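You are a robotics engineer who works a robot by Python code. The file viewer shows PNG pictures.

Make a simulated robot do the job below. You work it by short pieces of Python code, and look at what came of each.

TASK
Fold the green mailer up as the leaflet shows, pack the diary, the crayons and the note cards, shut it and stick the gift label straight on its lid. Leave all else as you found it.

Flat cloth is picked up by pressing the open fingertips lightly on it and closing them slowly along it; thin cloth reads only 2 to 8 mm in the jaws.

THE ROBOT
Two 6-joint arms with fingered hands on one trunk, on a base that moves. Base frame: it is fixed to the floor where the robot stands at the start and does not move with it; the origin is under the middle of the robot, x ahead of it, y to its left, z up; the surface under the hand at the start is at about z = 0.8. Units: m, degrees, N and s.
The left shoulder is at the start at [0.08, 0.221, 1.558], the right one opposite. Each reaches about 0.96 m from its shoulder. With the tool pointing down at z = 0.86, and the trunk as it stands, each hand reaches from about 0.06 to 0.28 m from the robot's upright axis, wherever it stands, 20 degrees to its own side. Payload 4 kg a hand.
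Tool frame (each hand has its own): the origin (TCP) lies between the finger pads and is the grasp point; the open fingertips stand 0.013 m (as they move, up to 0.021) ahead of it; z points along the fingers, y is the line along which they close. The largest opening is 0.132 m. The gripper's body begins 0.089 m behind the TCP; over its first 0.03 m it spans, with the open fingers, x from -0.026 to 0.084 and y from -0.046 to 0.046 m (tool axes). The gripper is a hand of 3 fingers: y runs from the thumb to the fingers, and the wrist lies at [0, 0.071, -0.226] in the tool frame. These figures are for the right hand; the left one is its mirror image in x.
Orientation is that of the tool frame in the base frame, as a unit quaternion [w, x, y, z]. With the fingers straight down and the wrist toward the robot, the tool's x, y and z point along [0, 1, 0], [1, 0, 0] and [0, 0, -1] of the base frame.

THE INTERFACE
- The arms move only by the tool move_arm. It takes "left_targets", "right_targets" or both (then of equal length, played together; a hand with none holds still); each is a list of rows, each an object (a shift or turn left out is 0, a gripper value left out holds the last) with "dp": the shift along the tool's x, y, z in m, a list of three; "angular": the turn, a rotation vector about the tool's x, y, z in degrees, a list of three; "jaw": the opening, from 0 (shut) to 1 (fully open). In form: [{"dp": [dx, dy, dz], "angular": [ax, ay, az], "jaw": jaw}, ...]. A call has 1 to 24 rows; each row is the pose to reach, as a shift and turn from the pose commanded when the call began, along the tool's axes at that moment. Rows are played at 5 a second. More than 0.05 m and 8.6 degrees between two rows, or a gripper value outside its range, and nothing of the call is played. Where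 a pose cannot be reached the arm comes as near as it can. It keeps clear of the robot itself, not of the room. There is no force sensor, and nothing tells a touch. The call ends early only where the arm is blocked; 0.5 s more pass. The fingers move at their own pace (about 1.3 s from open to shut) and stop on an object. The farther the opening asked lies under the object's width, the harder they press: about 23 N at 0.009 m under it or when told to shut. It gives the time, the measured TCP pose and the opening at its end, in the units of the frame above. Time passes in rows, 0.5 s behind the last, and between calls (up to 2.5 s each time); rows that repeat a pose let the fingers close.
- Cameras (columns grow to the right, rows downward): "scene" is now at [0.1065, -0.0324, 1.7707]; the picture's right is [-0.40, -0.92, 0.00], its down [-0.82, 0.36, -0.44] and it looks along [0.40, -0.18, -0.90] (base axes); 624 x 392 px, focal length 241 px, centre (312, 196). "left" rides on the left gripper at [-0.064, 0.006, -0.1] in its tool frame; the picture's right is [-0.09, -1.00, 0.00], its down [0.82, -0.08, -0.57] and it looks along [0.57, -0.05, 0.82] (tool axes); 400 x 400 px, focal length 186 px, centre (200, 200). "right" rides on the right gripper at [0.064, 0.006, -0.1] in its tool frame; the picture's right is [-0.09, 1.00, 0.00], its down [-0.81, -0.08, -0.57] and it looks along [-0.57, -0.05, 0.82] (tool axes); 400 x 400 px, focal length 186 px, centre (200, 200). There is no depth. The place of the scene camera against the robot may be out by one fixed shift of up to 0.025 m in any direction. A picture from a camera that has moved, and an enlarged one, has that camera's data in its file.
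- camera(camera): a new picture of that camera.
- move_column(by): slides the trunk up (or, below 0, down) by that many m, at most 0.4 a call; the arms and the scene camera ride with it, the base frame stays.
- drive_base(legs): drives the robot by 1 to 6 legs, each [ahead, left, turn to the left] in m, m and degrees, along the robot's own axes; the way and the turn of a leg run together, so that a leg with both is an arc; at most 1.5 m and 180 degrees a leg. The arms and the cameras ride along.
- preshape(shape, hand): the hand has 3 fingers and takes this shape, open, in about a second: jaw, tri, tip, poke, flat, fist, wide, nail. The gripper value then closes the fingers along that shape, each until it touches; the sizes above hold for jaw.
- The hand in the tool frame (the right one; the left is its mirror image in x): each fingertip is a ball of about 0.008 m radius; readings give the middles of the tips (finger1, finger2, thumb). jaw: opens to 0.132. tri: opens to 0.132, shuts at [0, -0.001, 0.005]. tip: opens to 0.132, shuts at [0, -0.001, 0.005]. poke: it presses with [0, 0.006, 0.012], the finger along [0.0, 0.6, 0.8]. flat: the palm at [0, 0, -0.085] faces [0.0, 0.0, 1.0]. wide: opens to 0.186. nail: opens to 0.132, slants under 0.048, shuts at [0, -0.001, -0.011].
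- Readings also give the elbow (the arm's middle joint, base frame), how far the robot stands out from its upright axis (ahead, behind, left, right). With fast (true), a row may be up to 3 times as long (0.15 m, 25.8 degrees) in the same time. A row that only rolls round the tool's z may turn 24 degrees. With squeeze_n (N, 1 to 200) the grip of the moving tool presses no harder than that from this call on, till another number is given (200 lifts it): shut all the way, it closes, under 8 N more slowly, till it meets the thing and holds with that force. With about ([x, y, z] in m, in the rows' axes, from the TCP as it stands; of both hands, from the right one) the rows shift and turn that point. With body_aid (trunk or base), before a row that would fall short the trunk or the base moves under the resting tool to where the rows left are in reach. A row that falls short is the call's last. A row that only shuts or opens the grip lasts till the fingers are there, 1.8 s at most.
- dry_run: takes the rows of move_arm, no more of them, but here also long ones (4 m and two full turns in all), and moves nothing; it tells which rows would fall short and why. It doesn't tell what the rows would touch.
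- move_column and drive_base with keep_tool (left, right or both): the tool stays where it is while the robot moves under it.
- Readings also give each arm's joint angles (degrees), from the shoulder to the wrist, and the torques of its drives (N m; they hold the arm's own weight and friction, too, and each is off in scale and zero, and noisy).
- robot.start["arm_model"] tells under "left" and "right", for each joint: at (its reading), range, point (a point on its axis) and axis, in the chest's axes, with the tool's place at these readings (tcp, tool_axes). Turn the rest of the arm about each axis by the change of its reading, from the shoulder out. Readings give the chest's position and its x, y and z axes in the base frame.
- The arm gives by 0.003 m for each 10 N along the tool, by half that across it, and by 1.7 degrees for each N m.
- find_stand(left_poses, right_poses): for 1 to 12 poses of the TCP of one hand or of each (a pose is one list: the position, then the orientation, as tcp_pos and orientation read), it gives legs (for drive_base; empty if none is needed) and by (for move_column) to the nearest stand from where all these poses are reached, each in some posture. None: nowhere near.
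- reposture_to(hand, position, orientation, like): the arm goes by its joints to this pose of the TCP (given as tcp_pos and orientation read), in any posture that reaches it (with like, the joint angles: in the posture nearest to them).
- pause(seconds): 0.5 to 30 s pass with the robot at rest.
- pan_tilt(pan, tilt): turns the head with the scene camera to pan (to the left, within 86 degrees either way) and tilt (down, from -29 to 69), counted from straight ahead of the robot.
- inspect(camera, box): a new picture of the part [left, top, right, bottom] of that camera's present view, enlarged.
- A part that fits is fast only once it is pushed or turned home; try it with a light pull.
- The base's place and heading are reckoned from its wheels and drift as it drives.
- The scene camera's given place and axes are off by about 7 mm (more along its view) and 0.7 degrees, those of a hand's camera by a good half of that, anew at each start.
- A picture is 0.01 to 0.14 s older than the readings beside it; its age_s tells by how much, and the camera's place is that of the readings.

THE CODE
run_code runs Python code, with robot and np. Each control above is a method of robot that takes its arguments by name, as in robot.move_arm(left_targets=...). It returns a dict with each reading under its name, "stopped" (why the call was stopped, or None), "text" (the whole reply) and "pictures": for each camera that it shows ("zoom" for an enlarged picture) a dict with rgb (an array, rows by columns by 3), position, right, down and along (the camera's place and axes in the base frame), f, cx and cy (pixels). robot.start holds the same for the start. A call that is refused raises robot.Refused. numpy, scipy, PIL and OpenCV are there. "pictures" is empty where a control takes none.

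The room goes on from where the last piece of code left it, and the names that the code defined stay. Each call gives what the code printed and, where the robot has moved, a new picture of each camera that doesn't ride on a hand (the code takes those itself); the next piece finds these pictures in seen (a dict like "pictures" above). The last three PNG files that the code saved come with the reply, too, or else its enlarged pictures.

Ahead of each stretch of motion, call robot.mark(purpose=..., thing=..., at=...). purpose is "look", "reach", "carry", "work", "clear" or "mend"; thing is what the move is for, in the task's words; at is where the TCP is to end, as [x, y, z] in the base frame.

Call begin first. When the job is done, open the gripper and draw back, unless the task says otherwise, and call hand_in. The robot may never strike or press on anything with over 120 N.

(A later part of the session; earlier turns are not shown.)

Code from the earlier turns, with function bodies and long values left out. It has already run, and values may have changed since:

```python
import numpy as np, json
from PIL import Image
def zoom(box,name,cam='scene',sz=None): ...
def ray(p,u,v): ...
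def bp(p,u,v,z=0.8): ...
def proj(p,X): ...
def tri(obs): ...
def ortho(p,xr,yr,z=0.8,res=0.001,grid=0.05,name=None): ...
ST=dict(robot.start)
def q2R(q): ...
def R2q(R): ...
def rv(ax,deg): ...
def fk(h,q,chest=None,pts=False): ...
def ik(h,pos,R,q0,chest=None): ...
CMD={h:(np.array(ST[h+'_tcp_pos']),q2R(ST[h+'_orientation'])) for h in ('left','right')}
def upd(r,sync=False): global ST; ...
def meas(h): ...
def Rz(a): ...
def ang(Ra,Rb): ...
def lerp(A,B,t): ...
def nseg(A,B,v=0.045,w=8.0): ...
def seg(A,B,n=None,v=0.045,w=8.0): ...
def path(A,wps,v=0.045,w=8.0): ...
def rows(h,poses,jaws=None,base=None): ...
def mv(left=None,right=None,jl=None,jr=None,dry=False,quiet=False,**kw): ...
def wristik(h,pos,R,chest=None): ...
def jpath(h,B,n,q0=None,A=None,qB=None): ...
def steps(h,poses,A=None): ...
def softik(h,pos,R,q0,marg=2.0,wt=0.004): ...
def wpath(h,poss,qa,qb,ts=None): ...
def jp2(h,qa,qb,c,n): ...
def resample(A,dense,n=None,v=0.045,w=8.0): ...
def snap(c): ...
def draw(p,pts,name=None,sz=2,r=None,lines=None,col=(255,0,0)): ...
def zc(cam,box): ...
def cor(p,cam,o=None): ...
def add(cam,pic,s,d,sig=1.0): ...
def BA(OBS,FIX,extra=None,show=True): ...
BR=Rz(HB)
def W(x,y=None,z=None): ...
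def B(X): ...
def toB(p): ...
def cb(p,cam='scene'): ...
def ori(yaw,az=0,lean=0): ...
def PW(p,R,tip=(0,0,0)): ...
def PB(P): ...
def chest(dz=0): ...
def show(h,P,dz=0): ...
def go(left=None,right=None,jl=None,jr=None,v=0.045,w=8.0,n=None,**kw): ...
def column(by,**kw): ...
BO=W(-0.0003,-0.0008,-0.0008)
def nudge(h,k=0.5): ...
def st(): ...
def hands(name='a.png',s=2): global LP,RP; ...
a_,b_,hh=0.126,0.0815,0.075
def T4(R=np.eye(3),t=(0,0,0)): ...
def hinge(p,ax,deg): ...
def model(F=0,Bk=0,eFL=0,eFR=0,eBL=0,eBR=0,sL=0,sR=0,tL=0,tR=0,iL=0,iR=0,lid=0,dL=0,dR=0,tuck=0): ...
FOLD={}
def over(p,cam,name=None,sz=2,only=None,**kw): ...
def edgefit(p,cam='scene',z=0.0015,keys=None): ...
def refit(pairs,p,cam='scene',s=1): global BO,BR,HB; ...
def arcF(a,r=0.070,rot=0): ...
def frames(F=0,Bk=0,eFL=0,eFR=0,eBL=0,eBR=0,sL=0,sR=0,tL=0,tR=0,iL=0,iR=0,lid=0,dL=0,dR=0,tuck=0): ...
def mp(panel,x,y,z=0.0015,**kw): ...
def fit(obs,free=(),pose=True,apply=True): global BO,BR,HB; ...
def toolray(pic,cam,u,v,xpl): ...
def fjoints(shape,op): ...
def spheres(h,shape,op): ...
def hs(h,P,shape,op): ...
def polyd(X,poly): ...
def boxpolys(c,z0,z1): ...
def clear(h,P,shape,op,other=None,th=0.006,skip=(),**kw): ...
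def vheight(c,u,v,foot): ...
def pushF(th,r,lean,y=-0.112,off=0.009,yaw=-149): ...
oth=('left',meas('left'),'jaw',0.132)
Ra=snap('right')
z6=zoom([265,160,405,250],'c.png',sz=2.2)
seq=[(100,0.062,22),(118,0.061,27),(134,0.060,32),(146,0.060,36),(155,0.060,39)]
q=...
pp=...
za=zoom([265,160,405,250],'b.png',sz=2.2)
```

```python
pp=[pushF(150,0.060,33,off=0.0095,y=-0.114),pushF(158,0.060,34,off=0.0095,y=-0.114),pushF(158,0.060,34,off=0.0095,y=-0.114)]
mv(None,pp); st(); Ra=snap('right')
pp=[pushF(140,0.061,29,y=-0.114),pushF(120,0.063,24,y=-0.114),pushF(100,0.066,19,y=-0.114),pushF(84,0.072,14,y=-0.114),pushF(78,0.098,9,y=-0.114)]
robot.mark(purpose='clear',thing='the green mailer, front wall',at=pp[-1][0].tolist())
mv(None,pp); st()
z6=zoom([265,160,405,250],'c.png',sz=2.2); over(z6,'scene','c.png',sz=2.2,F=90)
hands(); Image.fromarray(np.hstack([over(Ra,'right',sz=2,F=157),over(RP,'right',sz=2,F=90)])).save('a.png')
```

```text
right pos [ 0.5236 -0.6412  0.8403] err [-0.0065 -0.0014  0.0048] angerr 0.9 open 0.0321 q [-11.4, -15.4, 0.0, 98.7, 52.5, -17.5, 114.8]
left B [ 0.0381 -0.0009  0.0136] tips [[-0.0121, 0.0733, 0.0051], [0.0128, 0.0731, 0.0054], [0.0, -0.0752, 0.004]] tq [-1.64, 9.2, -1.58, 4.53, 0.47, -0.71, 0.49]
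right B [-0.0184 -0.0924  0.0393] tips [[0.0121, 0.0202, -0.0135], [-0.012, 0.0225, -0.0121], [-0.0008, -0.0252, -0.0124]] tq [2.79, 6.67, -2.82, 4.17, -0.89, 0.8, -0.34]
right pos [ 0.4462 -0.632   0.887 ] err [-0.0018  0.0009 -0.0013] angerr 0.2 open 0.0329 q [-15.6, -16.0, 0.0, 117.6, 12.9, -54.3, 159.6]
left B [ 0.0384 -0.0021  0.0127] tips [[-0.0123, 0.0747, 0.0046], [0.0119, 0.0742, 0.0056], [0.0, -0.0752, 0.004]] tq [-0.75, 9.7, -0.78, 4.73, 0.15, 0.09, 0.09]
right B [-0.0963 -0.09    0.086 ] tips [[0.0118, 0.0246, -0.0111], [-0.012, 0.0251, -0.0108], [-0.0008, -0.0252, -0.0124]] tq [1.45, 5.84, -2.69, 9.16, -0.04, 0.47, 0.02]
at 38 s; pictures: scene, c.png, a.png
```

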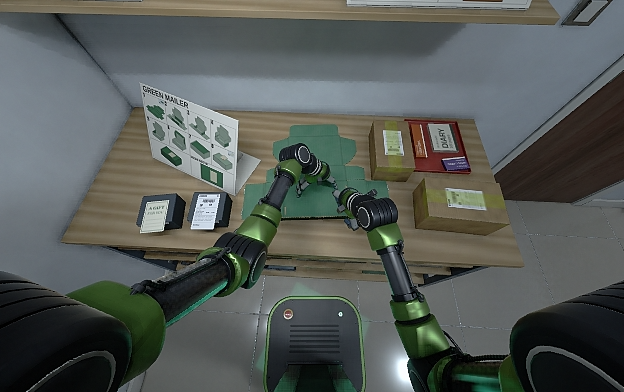

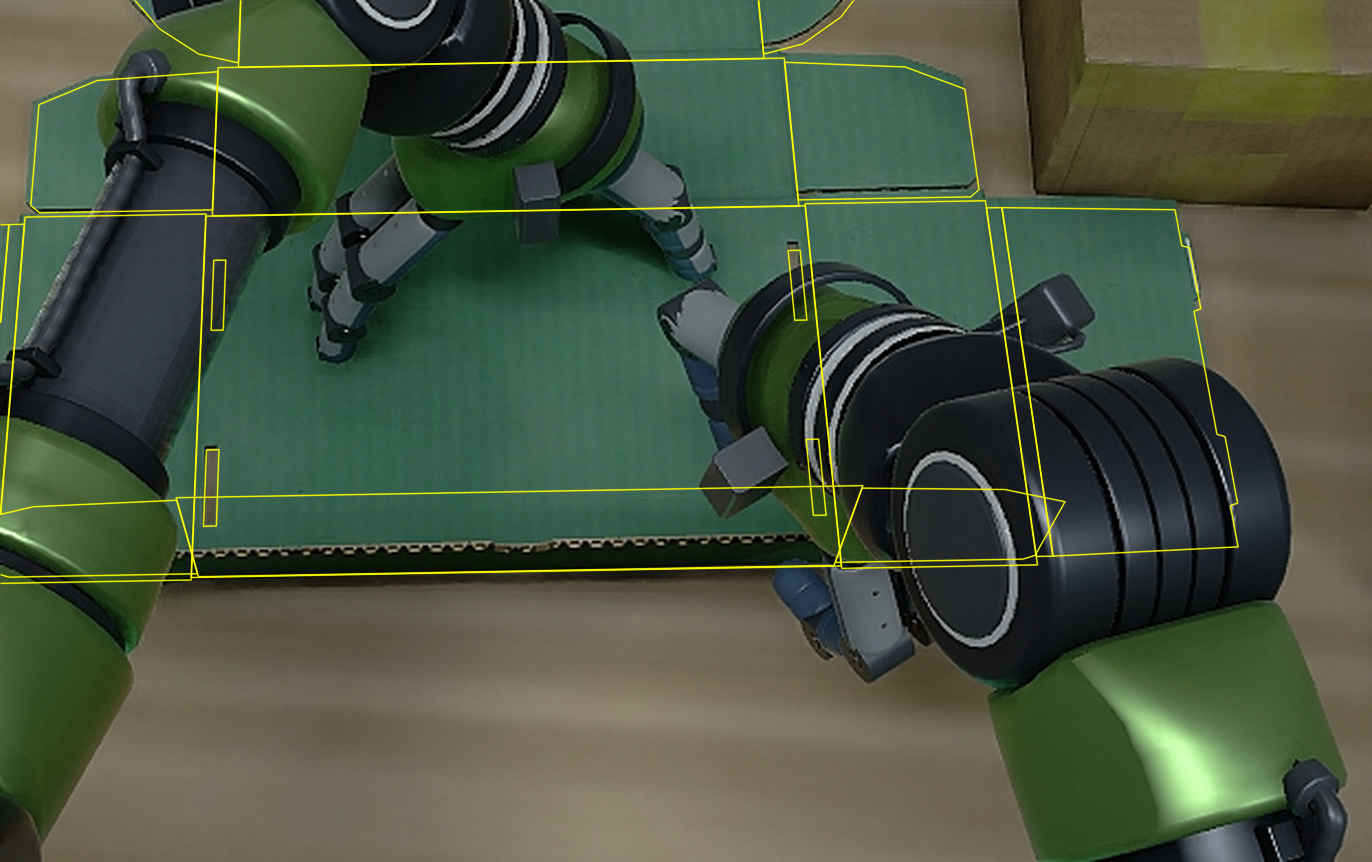

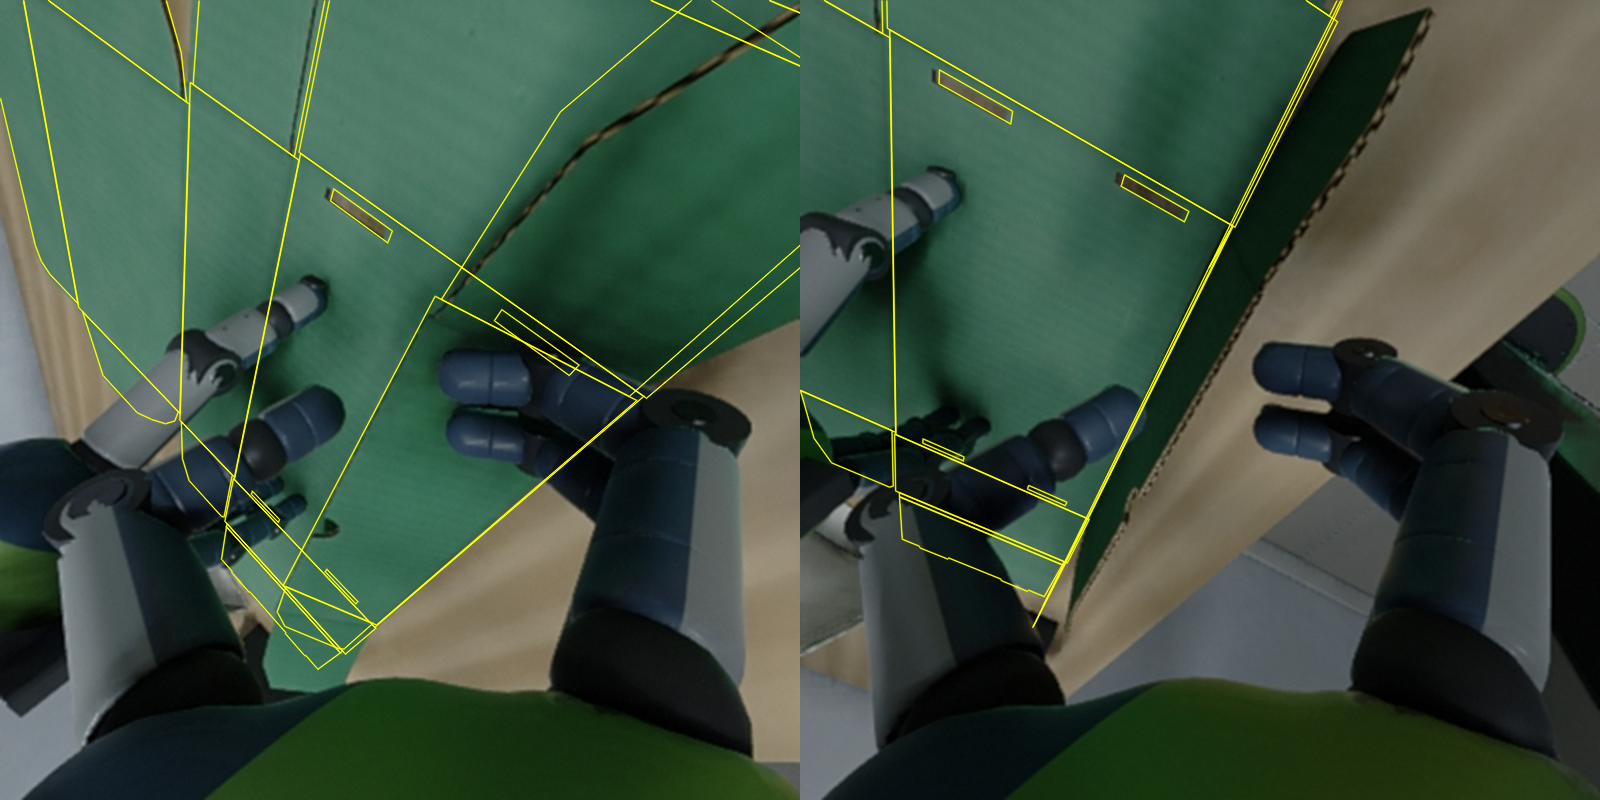

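```python
FOLD['F']=74
z6=zoom([235,120,405,250],'c.png',sz=2.6)
Image.fromarray(np.hstack([LP['rgb'],RP['rgb']])).resize((1600,800),Image.LANCZOS).save('a.png')
```

```text
at 38 s; pictures: c.png, a.png
```

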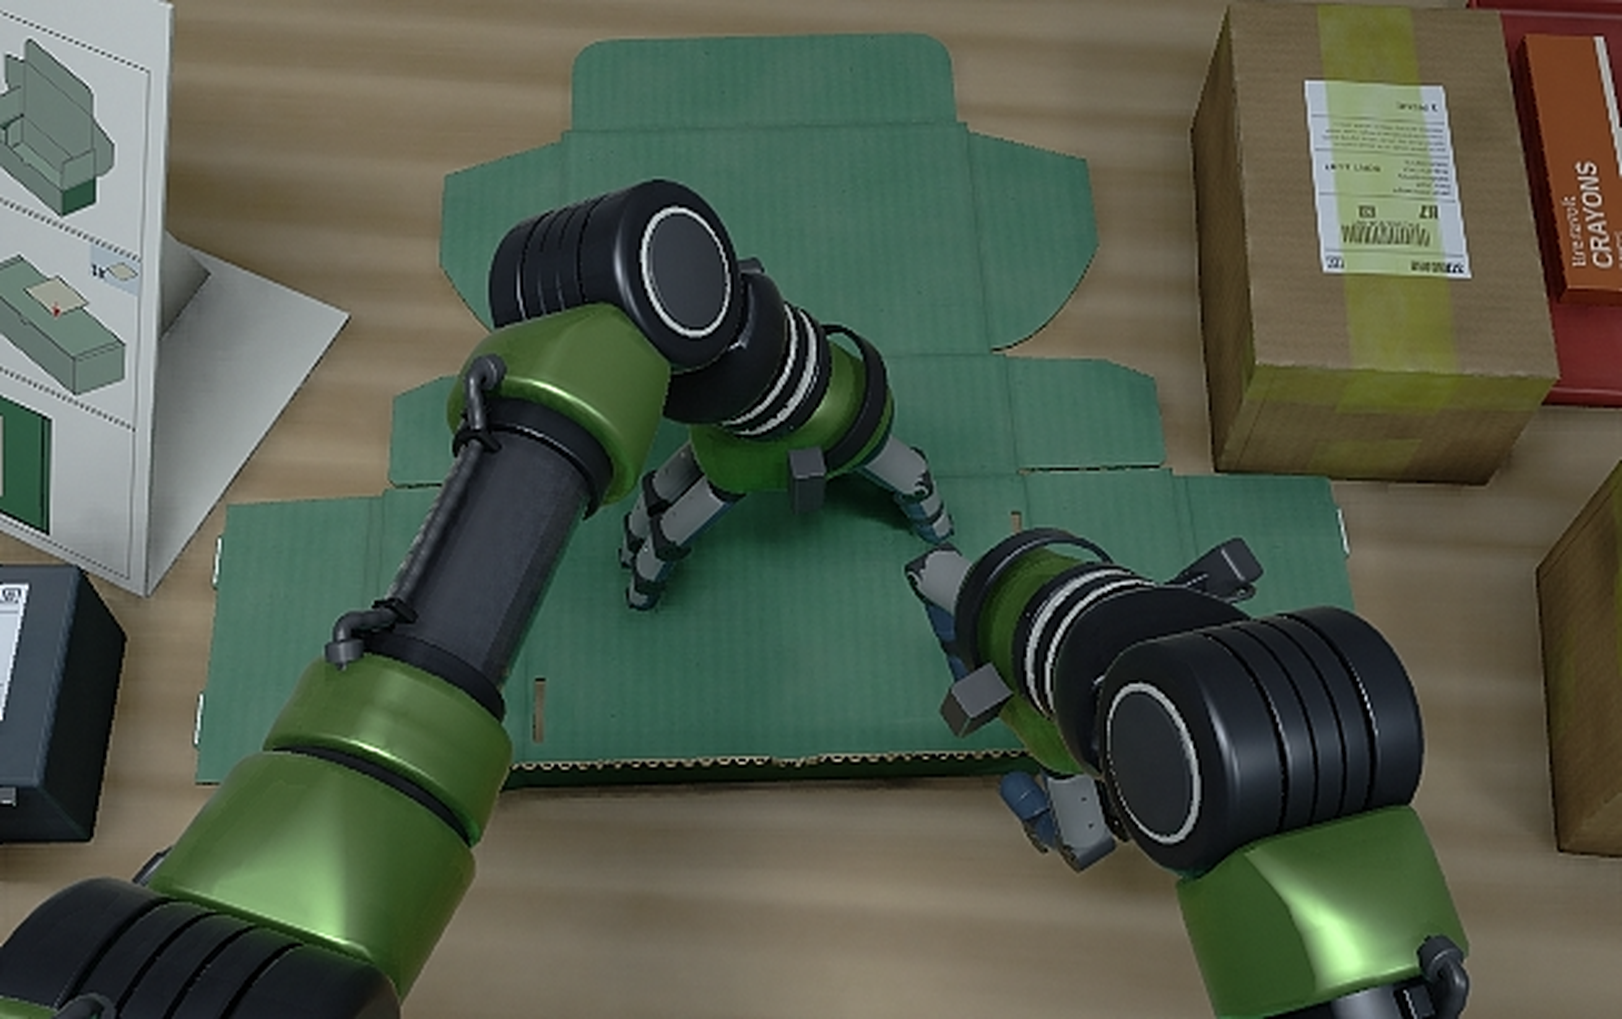

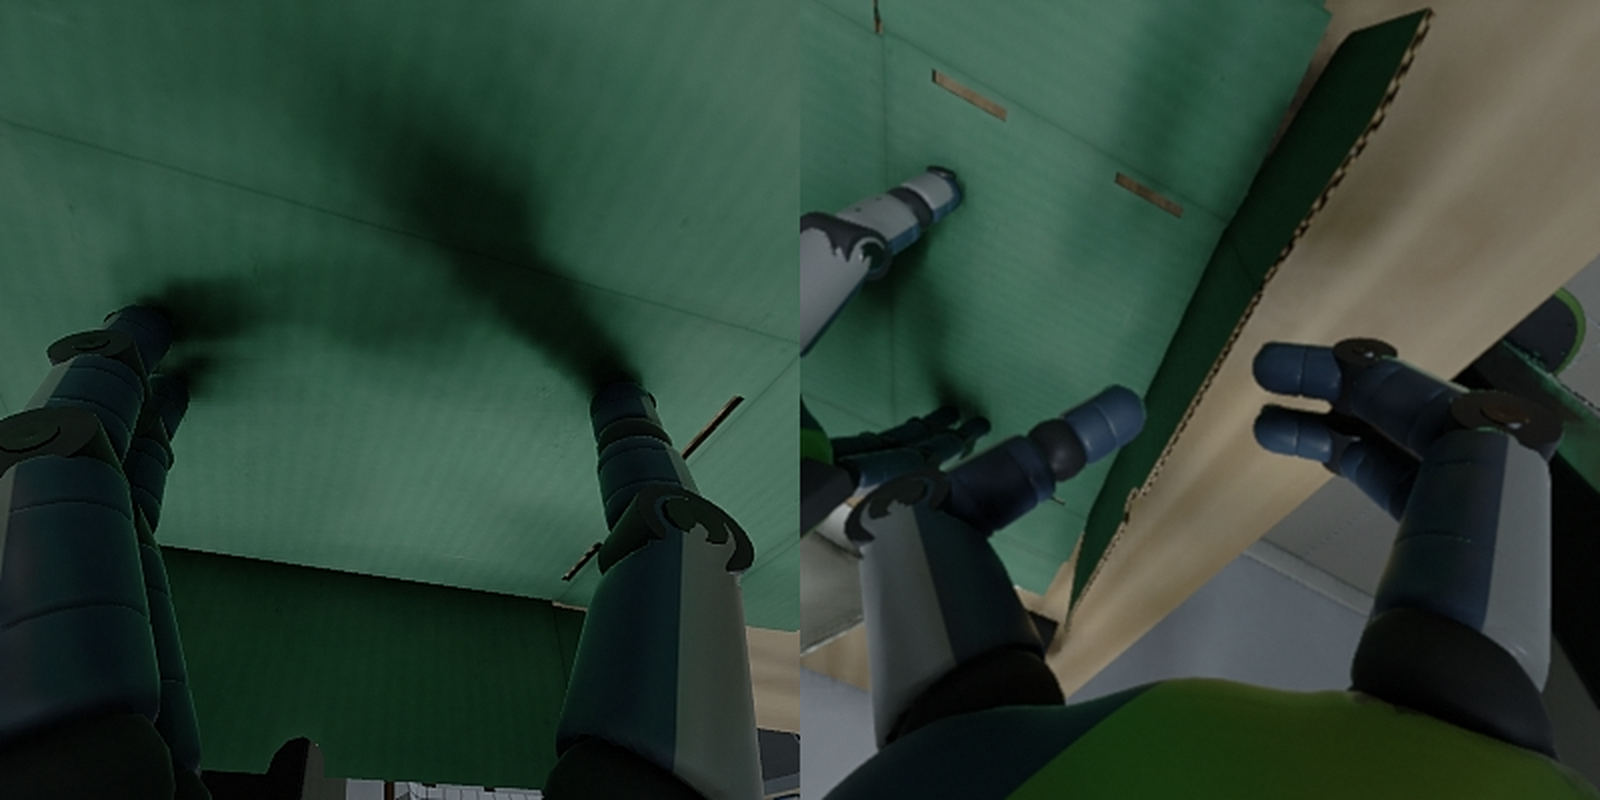

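```python
fit([(z6,'scene',2.6,[('base',-.027,.1195,540,678),('iL',.0765,.281,228,506),('iL',-.0765,.281,195,783),('iR',.0765,-.281,1329,477),('lid',.3167,.1145,562,131),('lid',.3167,-.1145,967,123)]),
     (RP,'right',2,[('base',-.027,-.1195,318,177),('base',.06,-.1195,134,76),('eFR',-.139,-.2,629,10),('front',-.1567,-.1233,466,281)]),
     (LP,'left',2,[('front',-.1567,-.1233,570,787),('base',.06,-.1195,740,398),('base',-.06,-.1195,565,580)])],['F','eFR'])
print(ST['left_tcp_pos'],B(ST['chest position']))
```

```text
shift [0.0022 0.0005 0.4192] {'F': np.float64(71.0), 'eFR': np.float64(-4.1)} res mm [ 0.3  0.7  1.2 -1.   1.  -0.4 -2.3  0.7  1.8  2.4 -1.2  2.  -0.7  0.2 -0.5 -0.3 -0.2  0.1  1.3  5.6  5.1  0.  -0.6 -1.8  0.8 -2.3]
BO [ 0.5522 -0.5505  0.801 ] -4.637174699143577
[0.5881, -0.5563, 0.8137] [-0.5337  0.0215  0.6369]
at 38 s; pictures: none, as the robot has not moved
```

```python
FOLD['eFR']=0
e0=np.array([0.542,-0.5484,0.801]); EDGE=[e0+Rz(-6.96)@np.array(v) for v in ((-0.192,0.33,0),(-0.213,-0.33,0))]
print('edge',B(EDGE[0]),B(EDGE[1]))
BO_save=BO.copy(); BO=W(-0.09,-0.003,0)
NAIL2=np.array([-0.012,0.021,-0.001])
for dz in (0,-0.06,-0.12):
    print('dz',dz)
    for yaw in (-100,-115):
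        R0_=ori(yaw,-120,9)
        for th in (0,45,90,110):
            t=np.radians(th); show('right',PW([b_+0.25*np.cos(t),-0.11,0.25*np.sin(t)],rv([0,-1,0],min(th,90))@R0_,NAIL2),dz)
    show('left',PW([0.02,0.0,0.01],ori(98,180,28)),dz)
BO=BO_save.copy()
```

```text
edge [-0.1888  0.3388  0.    ] [-0.2366 -0.3198  0.    ]
dz 0
right [ 0.3469 -0.0915  0.0027] []
right [ 0.2672 -0.0915  0.1896] [[-2, 14, 88, 57, -59, 68], [-2, 14, 88, -123, 59, -112]]
right [ 0.0788 -0.0915  0.2654] [[-3, -21, 111, 103, -47, -5]]
right [-0.0067 -0.0915  0.2503] [[-4, -34, 116, 110, -49, -15], [-4, -34, 116, -70, 49, 165]]
right [ 0.3512 -0.0961  0.0024] []
right [ 0.2705 -0.0961  0.1924] [[-2, 13, 89, 61, -50, 76], [-2, 13, 89, -119, 50, -104]]
right [ 0.0791 -0.0961  0.2697] [[-3, -21, 109, 118, -48, -5]]
right [-0.0065 -0.0961  0.2546] [[-4, -33, 113, 124, -52, -14], [-4, -33, 113, -56, 52, 166]]
left [ 0.02 -0.    0.01] [[-32, -9, 96, 26, -42, 108], [-32, -9, 96, -154, 42, -72]]
dz -0.06
right [ 0.3469 -0.0915  0.0027] []
right [ 0.2672 -0.0915  0.1896] [[-2, 16, 96, 53, -65, 76], [-2, 16, 96, -127, 65, -104]]
right [ 0.0788 -0.0915  0.2654] [[-3, -22, 121, 94, -46, 9], [-3, -22, 121, -86, 46, -171]]
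right [-0.0067 -0.0915  0.2503] [[-4, -36, 127, 102, -46, -3]]
right [ 0.3512 -0.0961  0.0024] []
right [ 0.2705 -0.0961  0.1924] [[-2, 14, 97, 55, -55, 86], [-2, 14, 97, -125, 55, -94]]
right [ 0.0791 -0.0961  0.2697] [[-3, -22, 119, 110, -44, 8], [-3, -22, 119, -71, 44, -172]]
right [-0.0065 -0.0961  0.2546] [[-4, -35, 125, 117, -47, -3]]
left [ 0.02 -0.    0.01] [[-32, -10, 106, 22, -51, 114], [-32, -10, 106, -158, 51, -66]]
dz -0.12
right [ 0.3469 -0.0915  0.0027] []
right [ 0.2672 -0.0915  0.1896] [[-2, 19, 102, 50, -71, 84], [-2, 19, 102, -130, 71, -96]]
right [ 0.0788 -0.0915  0.2654] [[-3, -20, 130, 84, -46, 24], [-3, -20, 130, -96, 46, -156]]
right [-0.0067 -0.0915  0.2503] [[-4, -36, 137, 92, -45, 11], [-4, -36, 137, -88, 45, -169]]
right [ 0.3512 -0.0961  0.0024] []
right [ 0.2705 -0.0961  0.1924] [[-2, 17, 103, 50, -60, 95], [-2, 17, 103, -130, 60, -85]]
right [ 0.0791 -0.0961  0.2697] [[-3, -21, 128, 99, -42, 23], [-3, -21, 128, -81, 42, -157]]
right [-0.0065 -0.0961  0.2546] [[-4, -36, 135, 108, -43, 9], [-4, -36, 135, -72, 43, -171]]
left [ 0.02 -0.    0.01] [[-32, -9, 116, 20, -60, 118], [-32, -9, 116, -160, 60, -62]]
at 38 s; pictures: none, as the robot has not moved
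```

```python
BO=W(-0.11,-0.003,0)
for dz in (-0.08,-0.12,-0.16):
    print('dz',dz)
    for yaw in (-110,):
        R0_=ori(yaw,-120,9)
        for th in (0,45,90,110):
            t=np.radians(th); show('right',PW([b_+0.248*np.cos(t),-0.11,0.248*np.sin(t)],rv([0,-1,0],min(th,90))@R0_,NAIL2),dz)
    show('left',PW([0.02,0.0,0.01],ori(98,180,28)),dz)
for x in (0.0,0.02,0.04):
  for l in (20,28,35):
    P_=PW([x,0.0,0.012],ori(96,180,l)); print(x,l,clear('left',P_,'jaw',0.132,th=0.012,Bk=100,skip=('base',)))
BO=BO_save.copy()
```

```text
dz -0.08
right [ 0.3479 -0.0945  0.0026] []
right [ 0.2681 -0.0945  0.1902] [[-2, 12, 103, 53, -61, 87], [-2, 12, 103, -127, 61, -93]]
right [ 0.0789 -0.0945  0.2664] [[-3, -25, 125, 102, -44, 11], [-3, -25, 125, -78, 44, -169]]
right [-0.0059 -0.0945  0.2514] [[-4, -39, 130, 111, -46, -2]]
left [ 0.02 -0.    0.01] [[-34, -12, 112, 20, -53, 118], [-34, -12, 112, -160, 53, -62]]
dz -0.12
right [ 0.3479 -0.0945  0.0026] []
right [ 0.2681 -0.0945  0.1902] [[-2, 15, 107, 50, -65, 92], [-2, 15, 107, -130, 65, -88]]
right [ 0.0789 -0.0945  0.2664] [[-3, -24, 131, 95, -43, 21], [-3, -24, 131, -85, 43, -159]]
right [-0.0059 -0.0945  0.2514] [[-4, -39, 137, 105, -44, 7]]
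left [ 0.02 -0.    0.01] [[-34, -11, 118, 18, -59, 120], [-34, -11, 118, -162, 59, -60]]
dz -0.16
right [ 0.3479 -0.0945  0.0026] [[-2, 53, 31, 48, -70, 98], [-2, 53, 31, -132, 70, -81]]
right [ 0.2681 -0.0945  0.1902] [[-2, 18, 110, 48, -69, 97], [-2, 17, 110, -132, 69, -83]]
right [ 0.0789 -0.0945  0.2664] [[-3, -22, 137, 87, -43, 32], [-3, -22, 137, -93, 43, -148]]
right [-0.0059 -0.0945  0.2514] [[-4, -39, 143, 98, -43, 17], [-4, -39, 143, -82, 43, -163]]
left [ 0.02 -0.    0.01] [[-34, -10, 123, 17, -66, 123], [-34, -10, 123, -163, 66, -57]]
0.0 20 ['lid-cam 7', 'table-f2tip -8']
0.0 28 ['table-f2tip -10']
0.0 35 ['front-block 5', 'table-f2tip -12']
0.02 20 ['lid-cam -12', 'table-f2tip -8']
0.02 28 ['lid-cam 5', 'table-f2tip -10']
0.02 35 ['table-f2tip -12']
0.04 20 ['lid-cam -11', 'table-f2tip -8']
0.04 28 ['lid-cam -14', 'table-f2tip -10']
0.04 35 ['lid-cam 2', 'table-f2tip -12']
at 38 s; pictures: none, as the robot has not moved
```

```python
pL,RL=PB(CMD['left'])
L1_=PW(pL+[0,0,0.0035],RL); L2_=PW(pL+[-0.11,-0.003,0.0035],RL)
ts=np.array([0.04,0.14,0.28,0.44,0.6,0.75,0.87,0.96,1.0])
a1=[L1_]+[lerp(L1_,L2_,t) for t in ts]
R1_=PW([-0.085,-0.14,0.135],ori(-140,-150,10)); R2_=PW([0.05,-0.16,0.15],ori(-112,-150,12))
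b1=resample(CMD['right'],[R1_,R2_],10)
for a,b in zip(a1,b1): print(clear('right',b,'nail',0.033,('left',a,'jaw',0.132)))
print(steps('left',a1),steps('right',b1)); mv(a1,b1,dry=True)
robot.mark(purpose='work',thing='the green mailer, drawn nearer',at=L2_[0].tolist())
mv(a1,b1); st()
BO=W(-0.11,-0.003,0)
z6=zoom([225,135,415,285],'c.png',sz=2.6); over(z6,'scene','a.png',sz=2.6);
```

```text
[]
[]
[]
[]
[]
[]
[]
[]
[]
[]
(np.float64(0.017606544237867984), np.float64(1.4913042190347232e-16)) (np.float64(0.022770502427079883), np.float64(4.048089321825389))
every row is in reach
left fingertips at the last pose, as now bent (base frame): [[0.483, -0.474, 0.807], [0.459, -0.475, 0.807], [0.483, -0.623, 0.808]]
right fingertips at the last pose, as now bent (base frame): [[0.586, -0.743, 0.96], [0.564, -0.732, 0.957], [0.597, -0.693, 0.967]]
left pos [ 0.4803 -0.5511  0.8155] err [ 0.003  -0.0031  0.0038] angerr 0.4 open 0.132 q [-24.3, 3.7, 0.0, 88.4, 34.1, -70.2, 119.0]
right pos [ 0.5877 -0.714   0.9513] err [-0.0014  0.      0.0003] angerr 0.3 open 0.0329 q [4.6, 11.2, 0.0, 99.2, 44.9, -86.6, 110.5]
left B [-0.0716 -0.0064  0.0145] tips [[-0.0119, 0.0753, 0.0056], [0.0119, 0.0742, 0.0056], [0.0, -0.0752, 0.004]] tq [-1.63, 4.99, -1.69, 5.07, 0.57, -0.51, 0.53]
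right B [ 0.0486 -0.1601  0.1503] tips [[0.0118, 0.0246, -0.0111], [-0.012, 0.0251, -0.0108], [-0.0008, -0.0252, -0.0124]] tq [1.3, 14.66, -3.1, 8.55, 0.33, 0.35, -0.07]
at 41 s; pictures: scene, c.png, a.png
```

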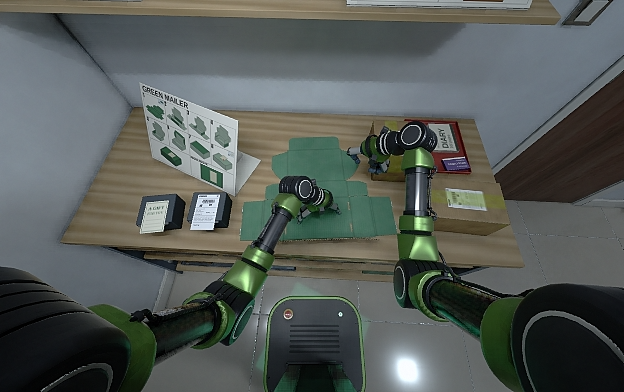

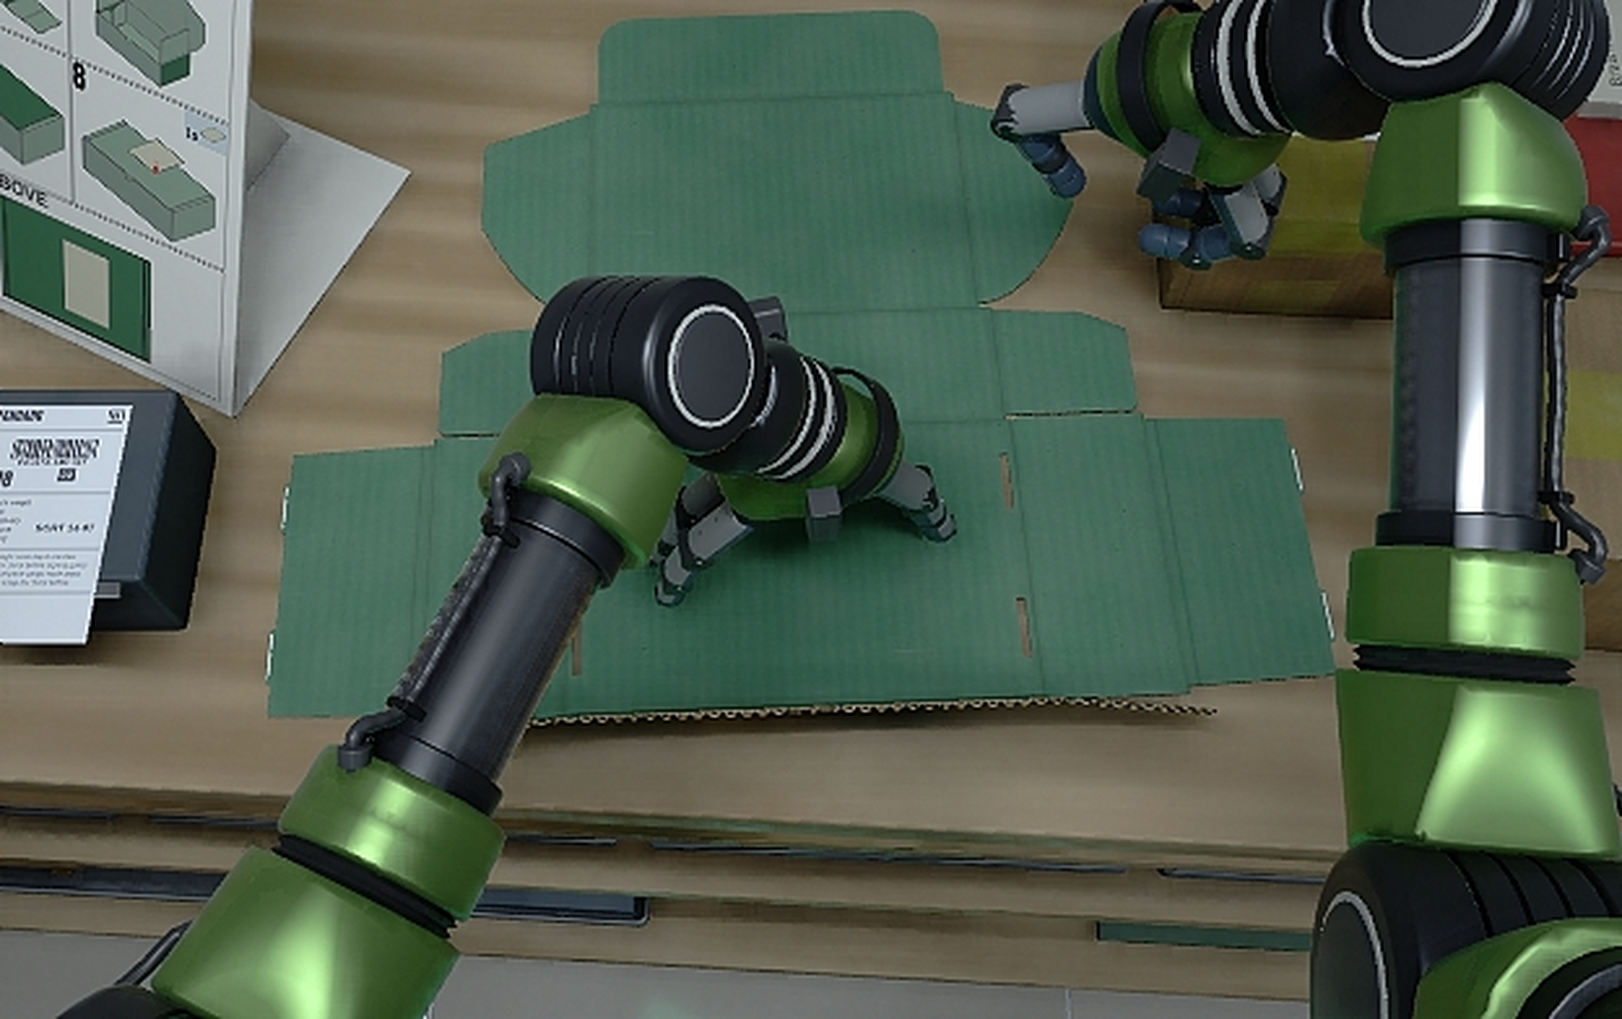

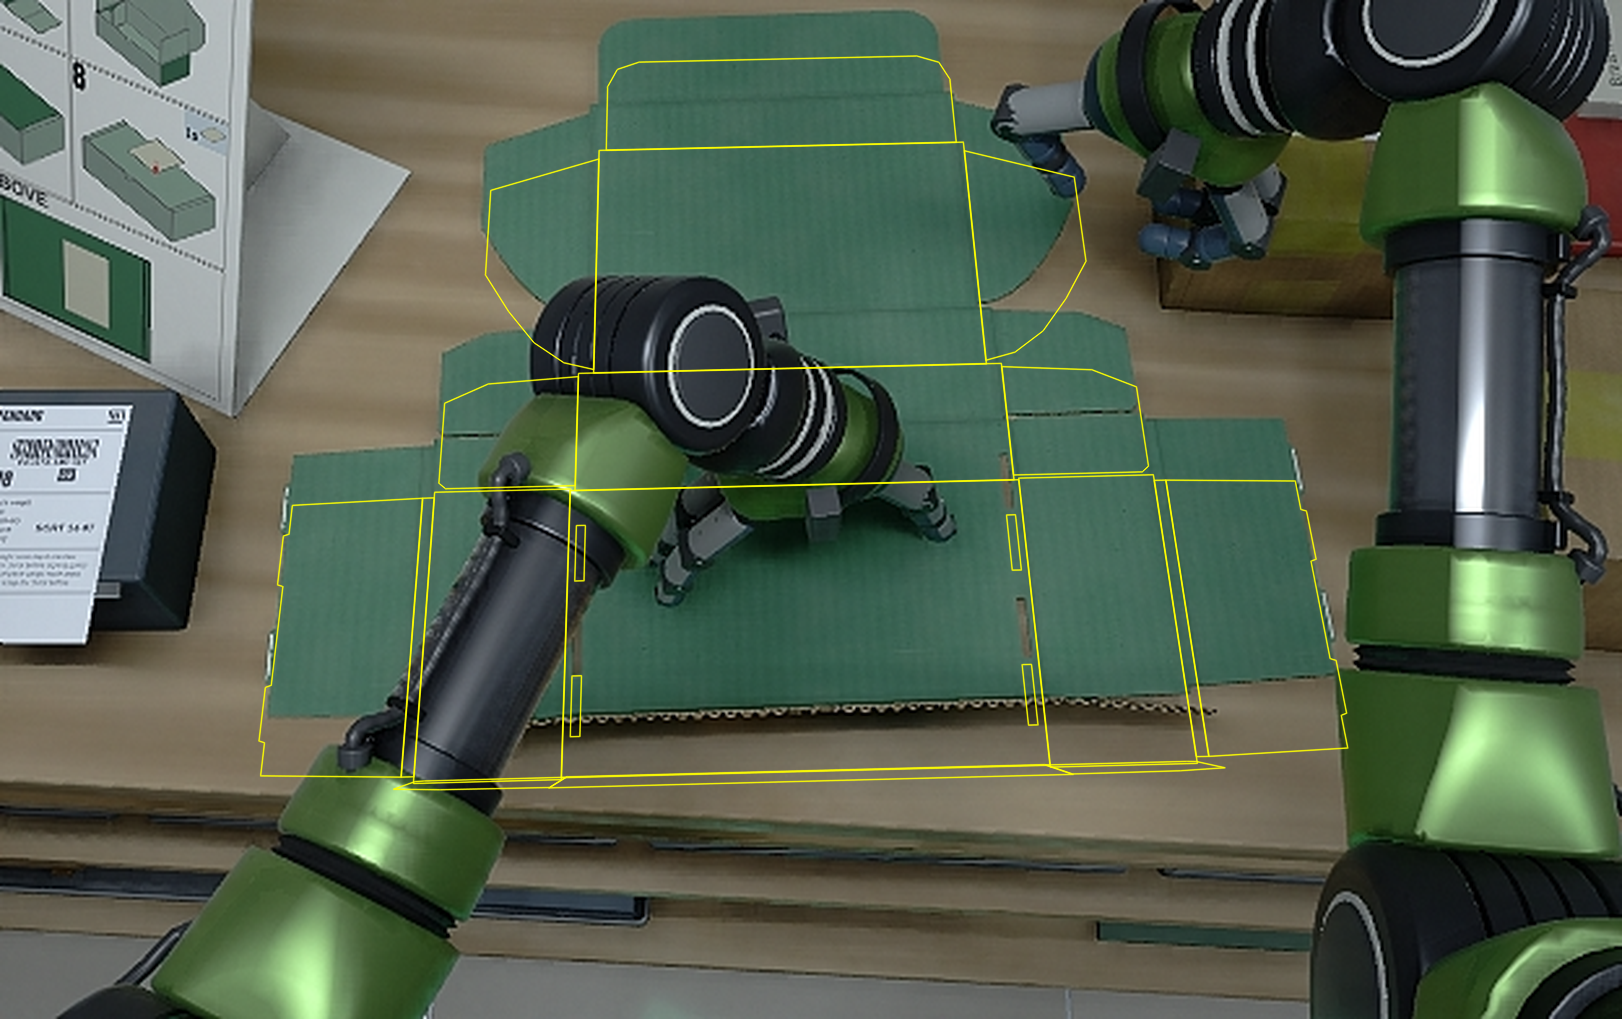

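```python
L1_=(CMD['left'][0]+[0,0,-0.002],CMD['left'][1]); L2_=(L1_[0]+BR@np.array([-0.046,-0.002,0]),L1_[1])
robot.mark(purpose='work',thing='the green mailer, drawn nearer',at=L2_[0].tolist())
mv([lerp(CMD['left'],L1_,1)]+[lerp(L1_,L2_,t) for t in (0.15,0.35,0.6,0.83,1)]); st()
z6=zoom([225,135,415,285],'c.png',sz=2.6); over(z6,'scene','a.png',sz=2.6);
```

```text
left pos [ 0.4342 -0.5479  0.813 ] err [ 0.0029 -0.0016  0.0033] angerr 0.4 open 0.1313 q [-27.6, -2.5, 0.0, 95.3, 32.8, -68.8, 122.3]
left B [-0.0079 -0.004   0.012 ] tips [[-0.0114, 0.0733, 0.0043], [0.0119, 0.0742, 0.0056], [0.0, -0.0752, 0.004]] tq [-2.1, 1.1, -2.33, 4.5, 0.46, -0.86, 0.59]
right B [ 0.1589 -0.1571  0.1502] tips [[0.0118, 0.0246, -0.0111], [-0.012, 0.0251, -0.0108], [-0.0008, -0.0252, -0.0124]] tq [1.24, 14.51, -2.86, 8.31, 0.36, 0.37, 0.06]
at 42 s; pictures: scene, c.png, a.png
```

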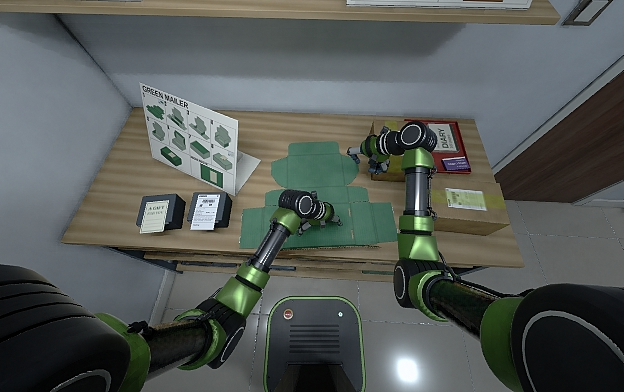

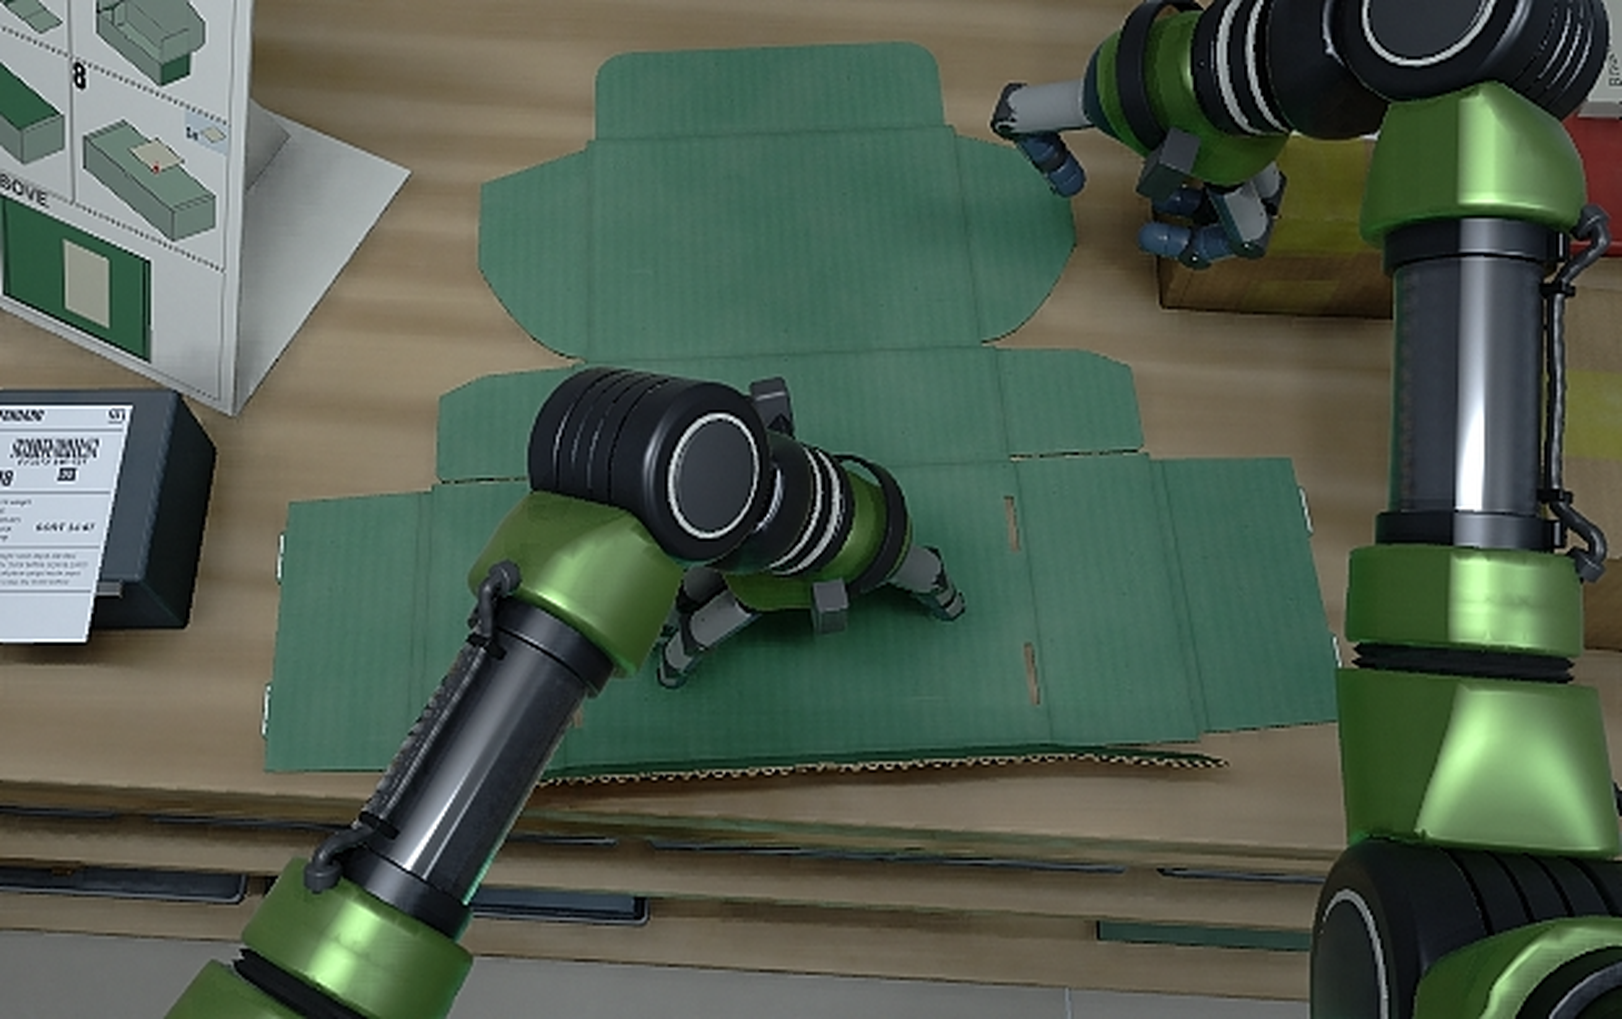

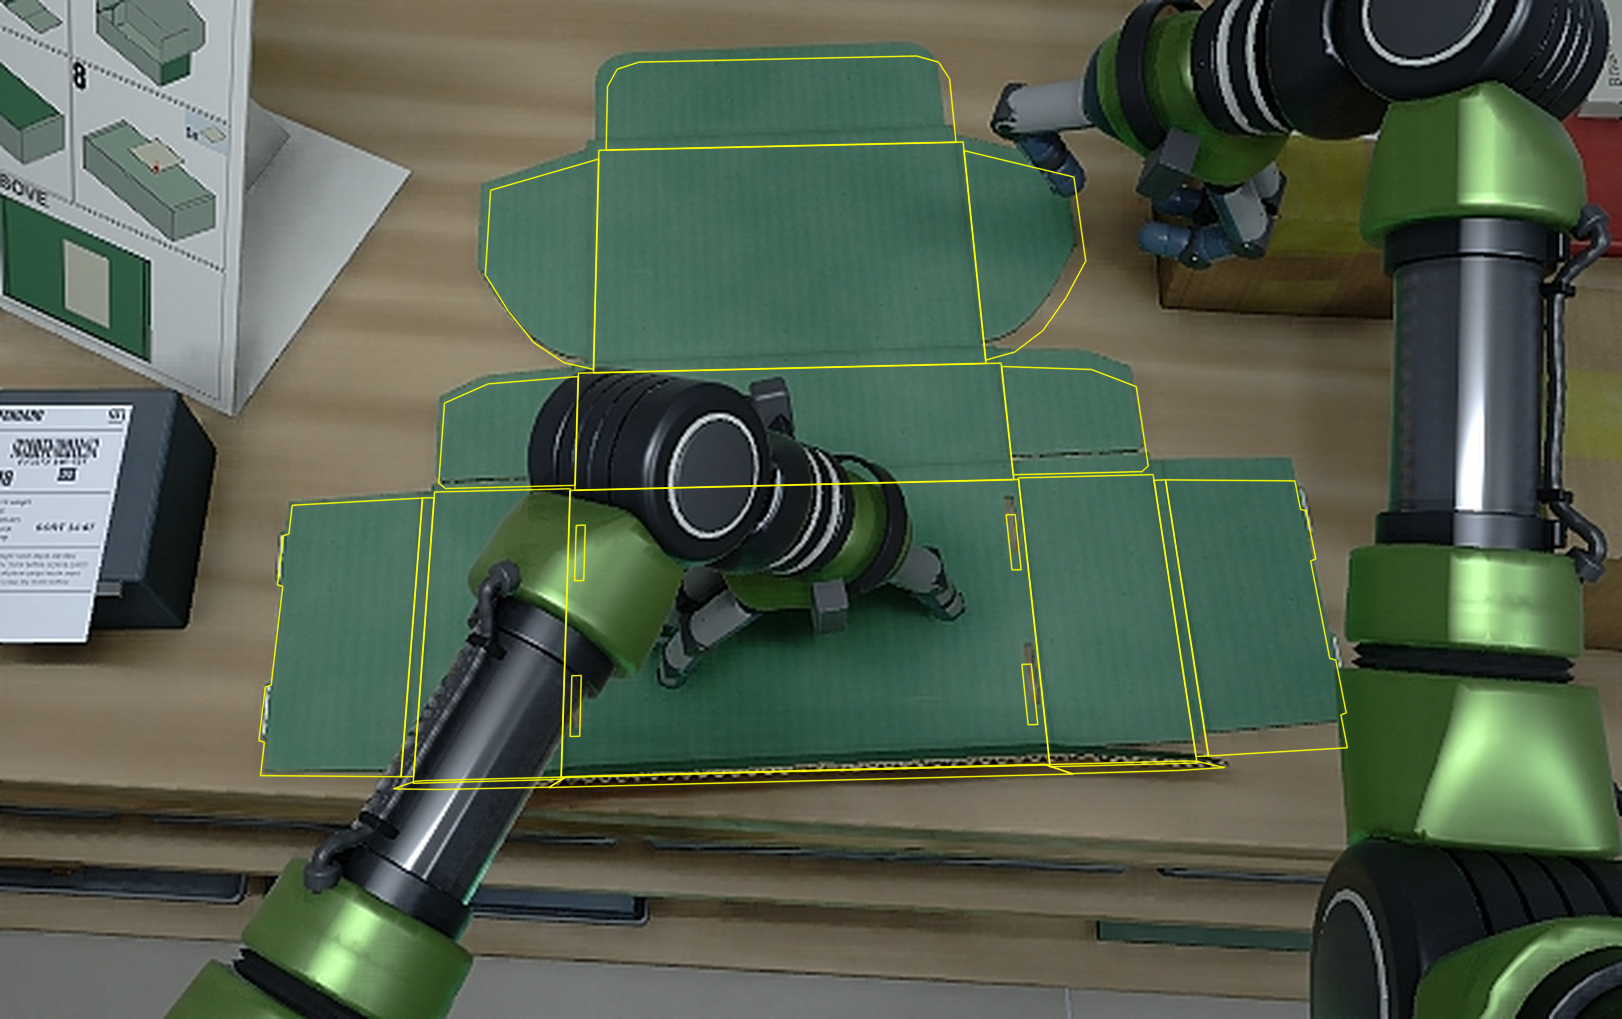

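```python
hands('b.png')
fit([(z6,'scene',2.6,[('base',-.027,-.1195,1028,644),('base',.06,-.1195,1009,496),('iL',.0765,.281,289,503),('iL',-.0765,.281,265,771),('iR',.0765,-.281,1290,458),('lid',.3167,.1145,587,142),('lid',.3167,-.1145,951,127),('eFR',-.139,-.2,1227,763),('front',-.1567,0.0,812,769)])],['F','eFR'])
over(LP,'left','a.png',sz=2.4);
```

```text
shift [ 0.0084 -0.0006  1.2767] {'F': np.float64(69.1), 'eFR': np.float64(-6.2)} res mm [-1.1  0.1 -1.2  0.3  0.9 -0.7  0.2  0.1 -1.4 -0.4  0.9  0.7 -0.1  0.9 -0.3 -0.   2.1 -0.1]
BO [ 0.4507 -0.5458  0.801 ] -3.36043204808439
at 42 s; pictures: b.png, a.png
```

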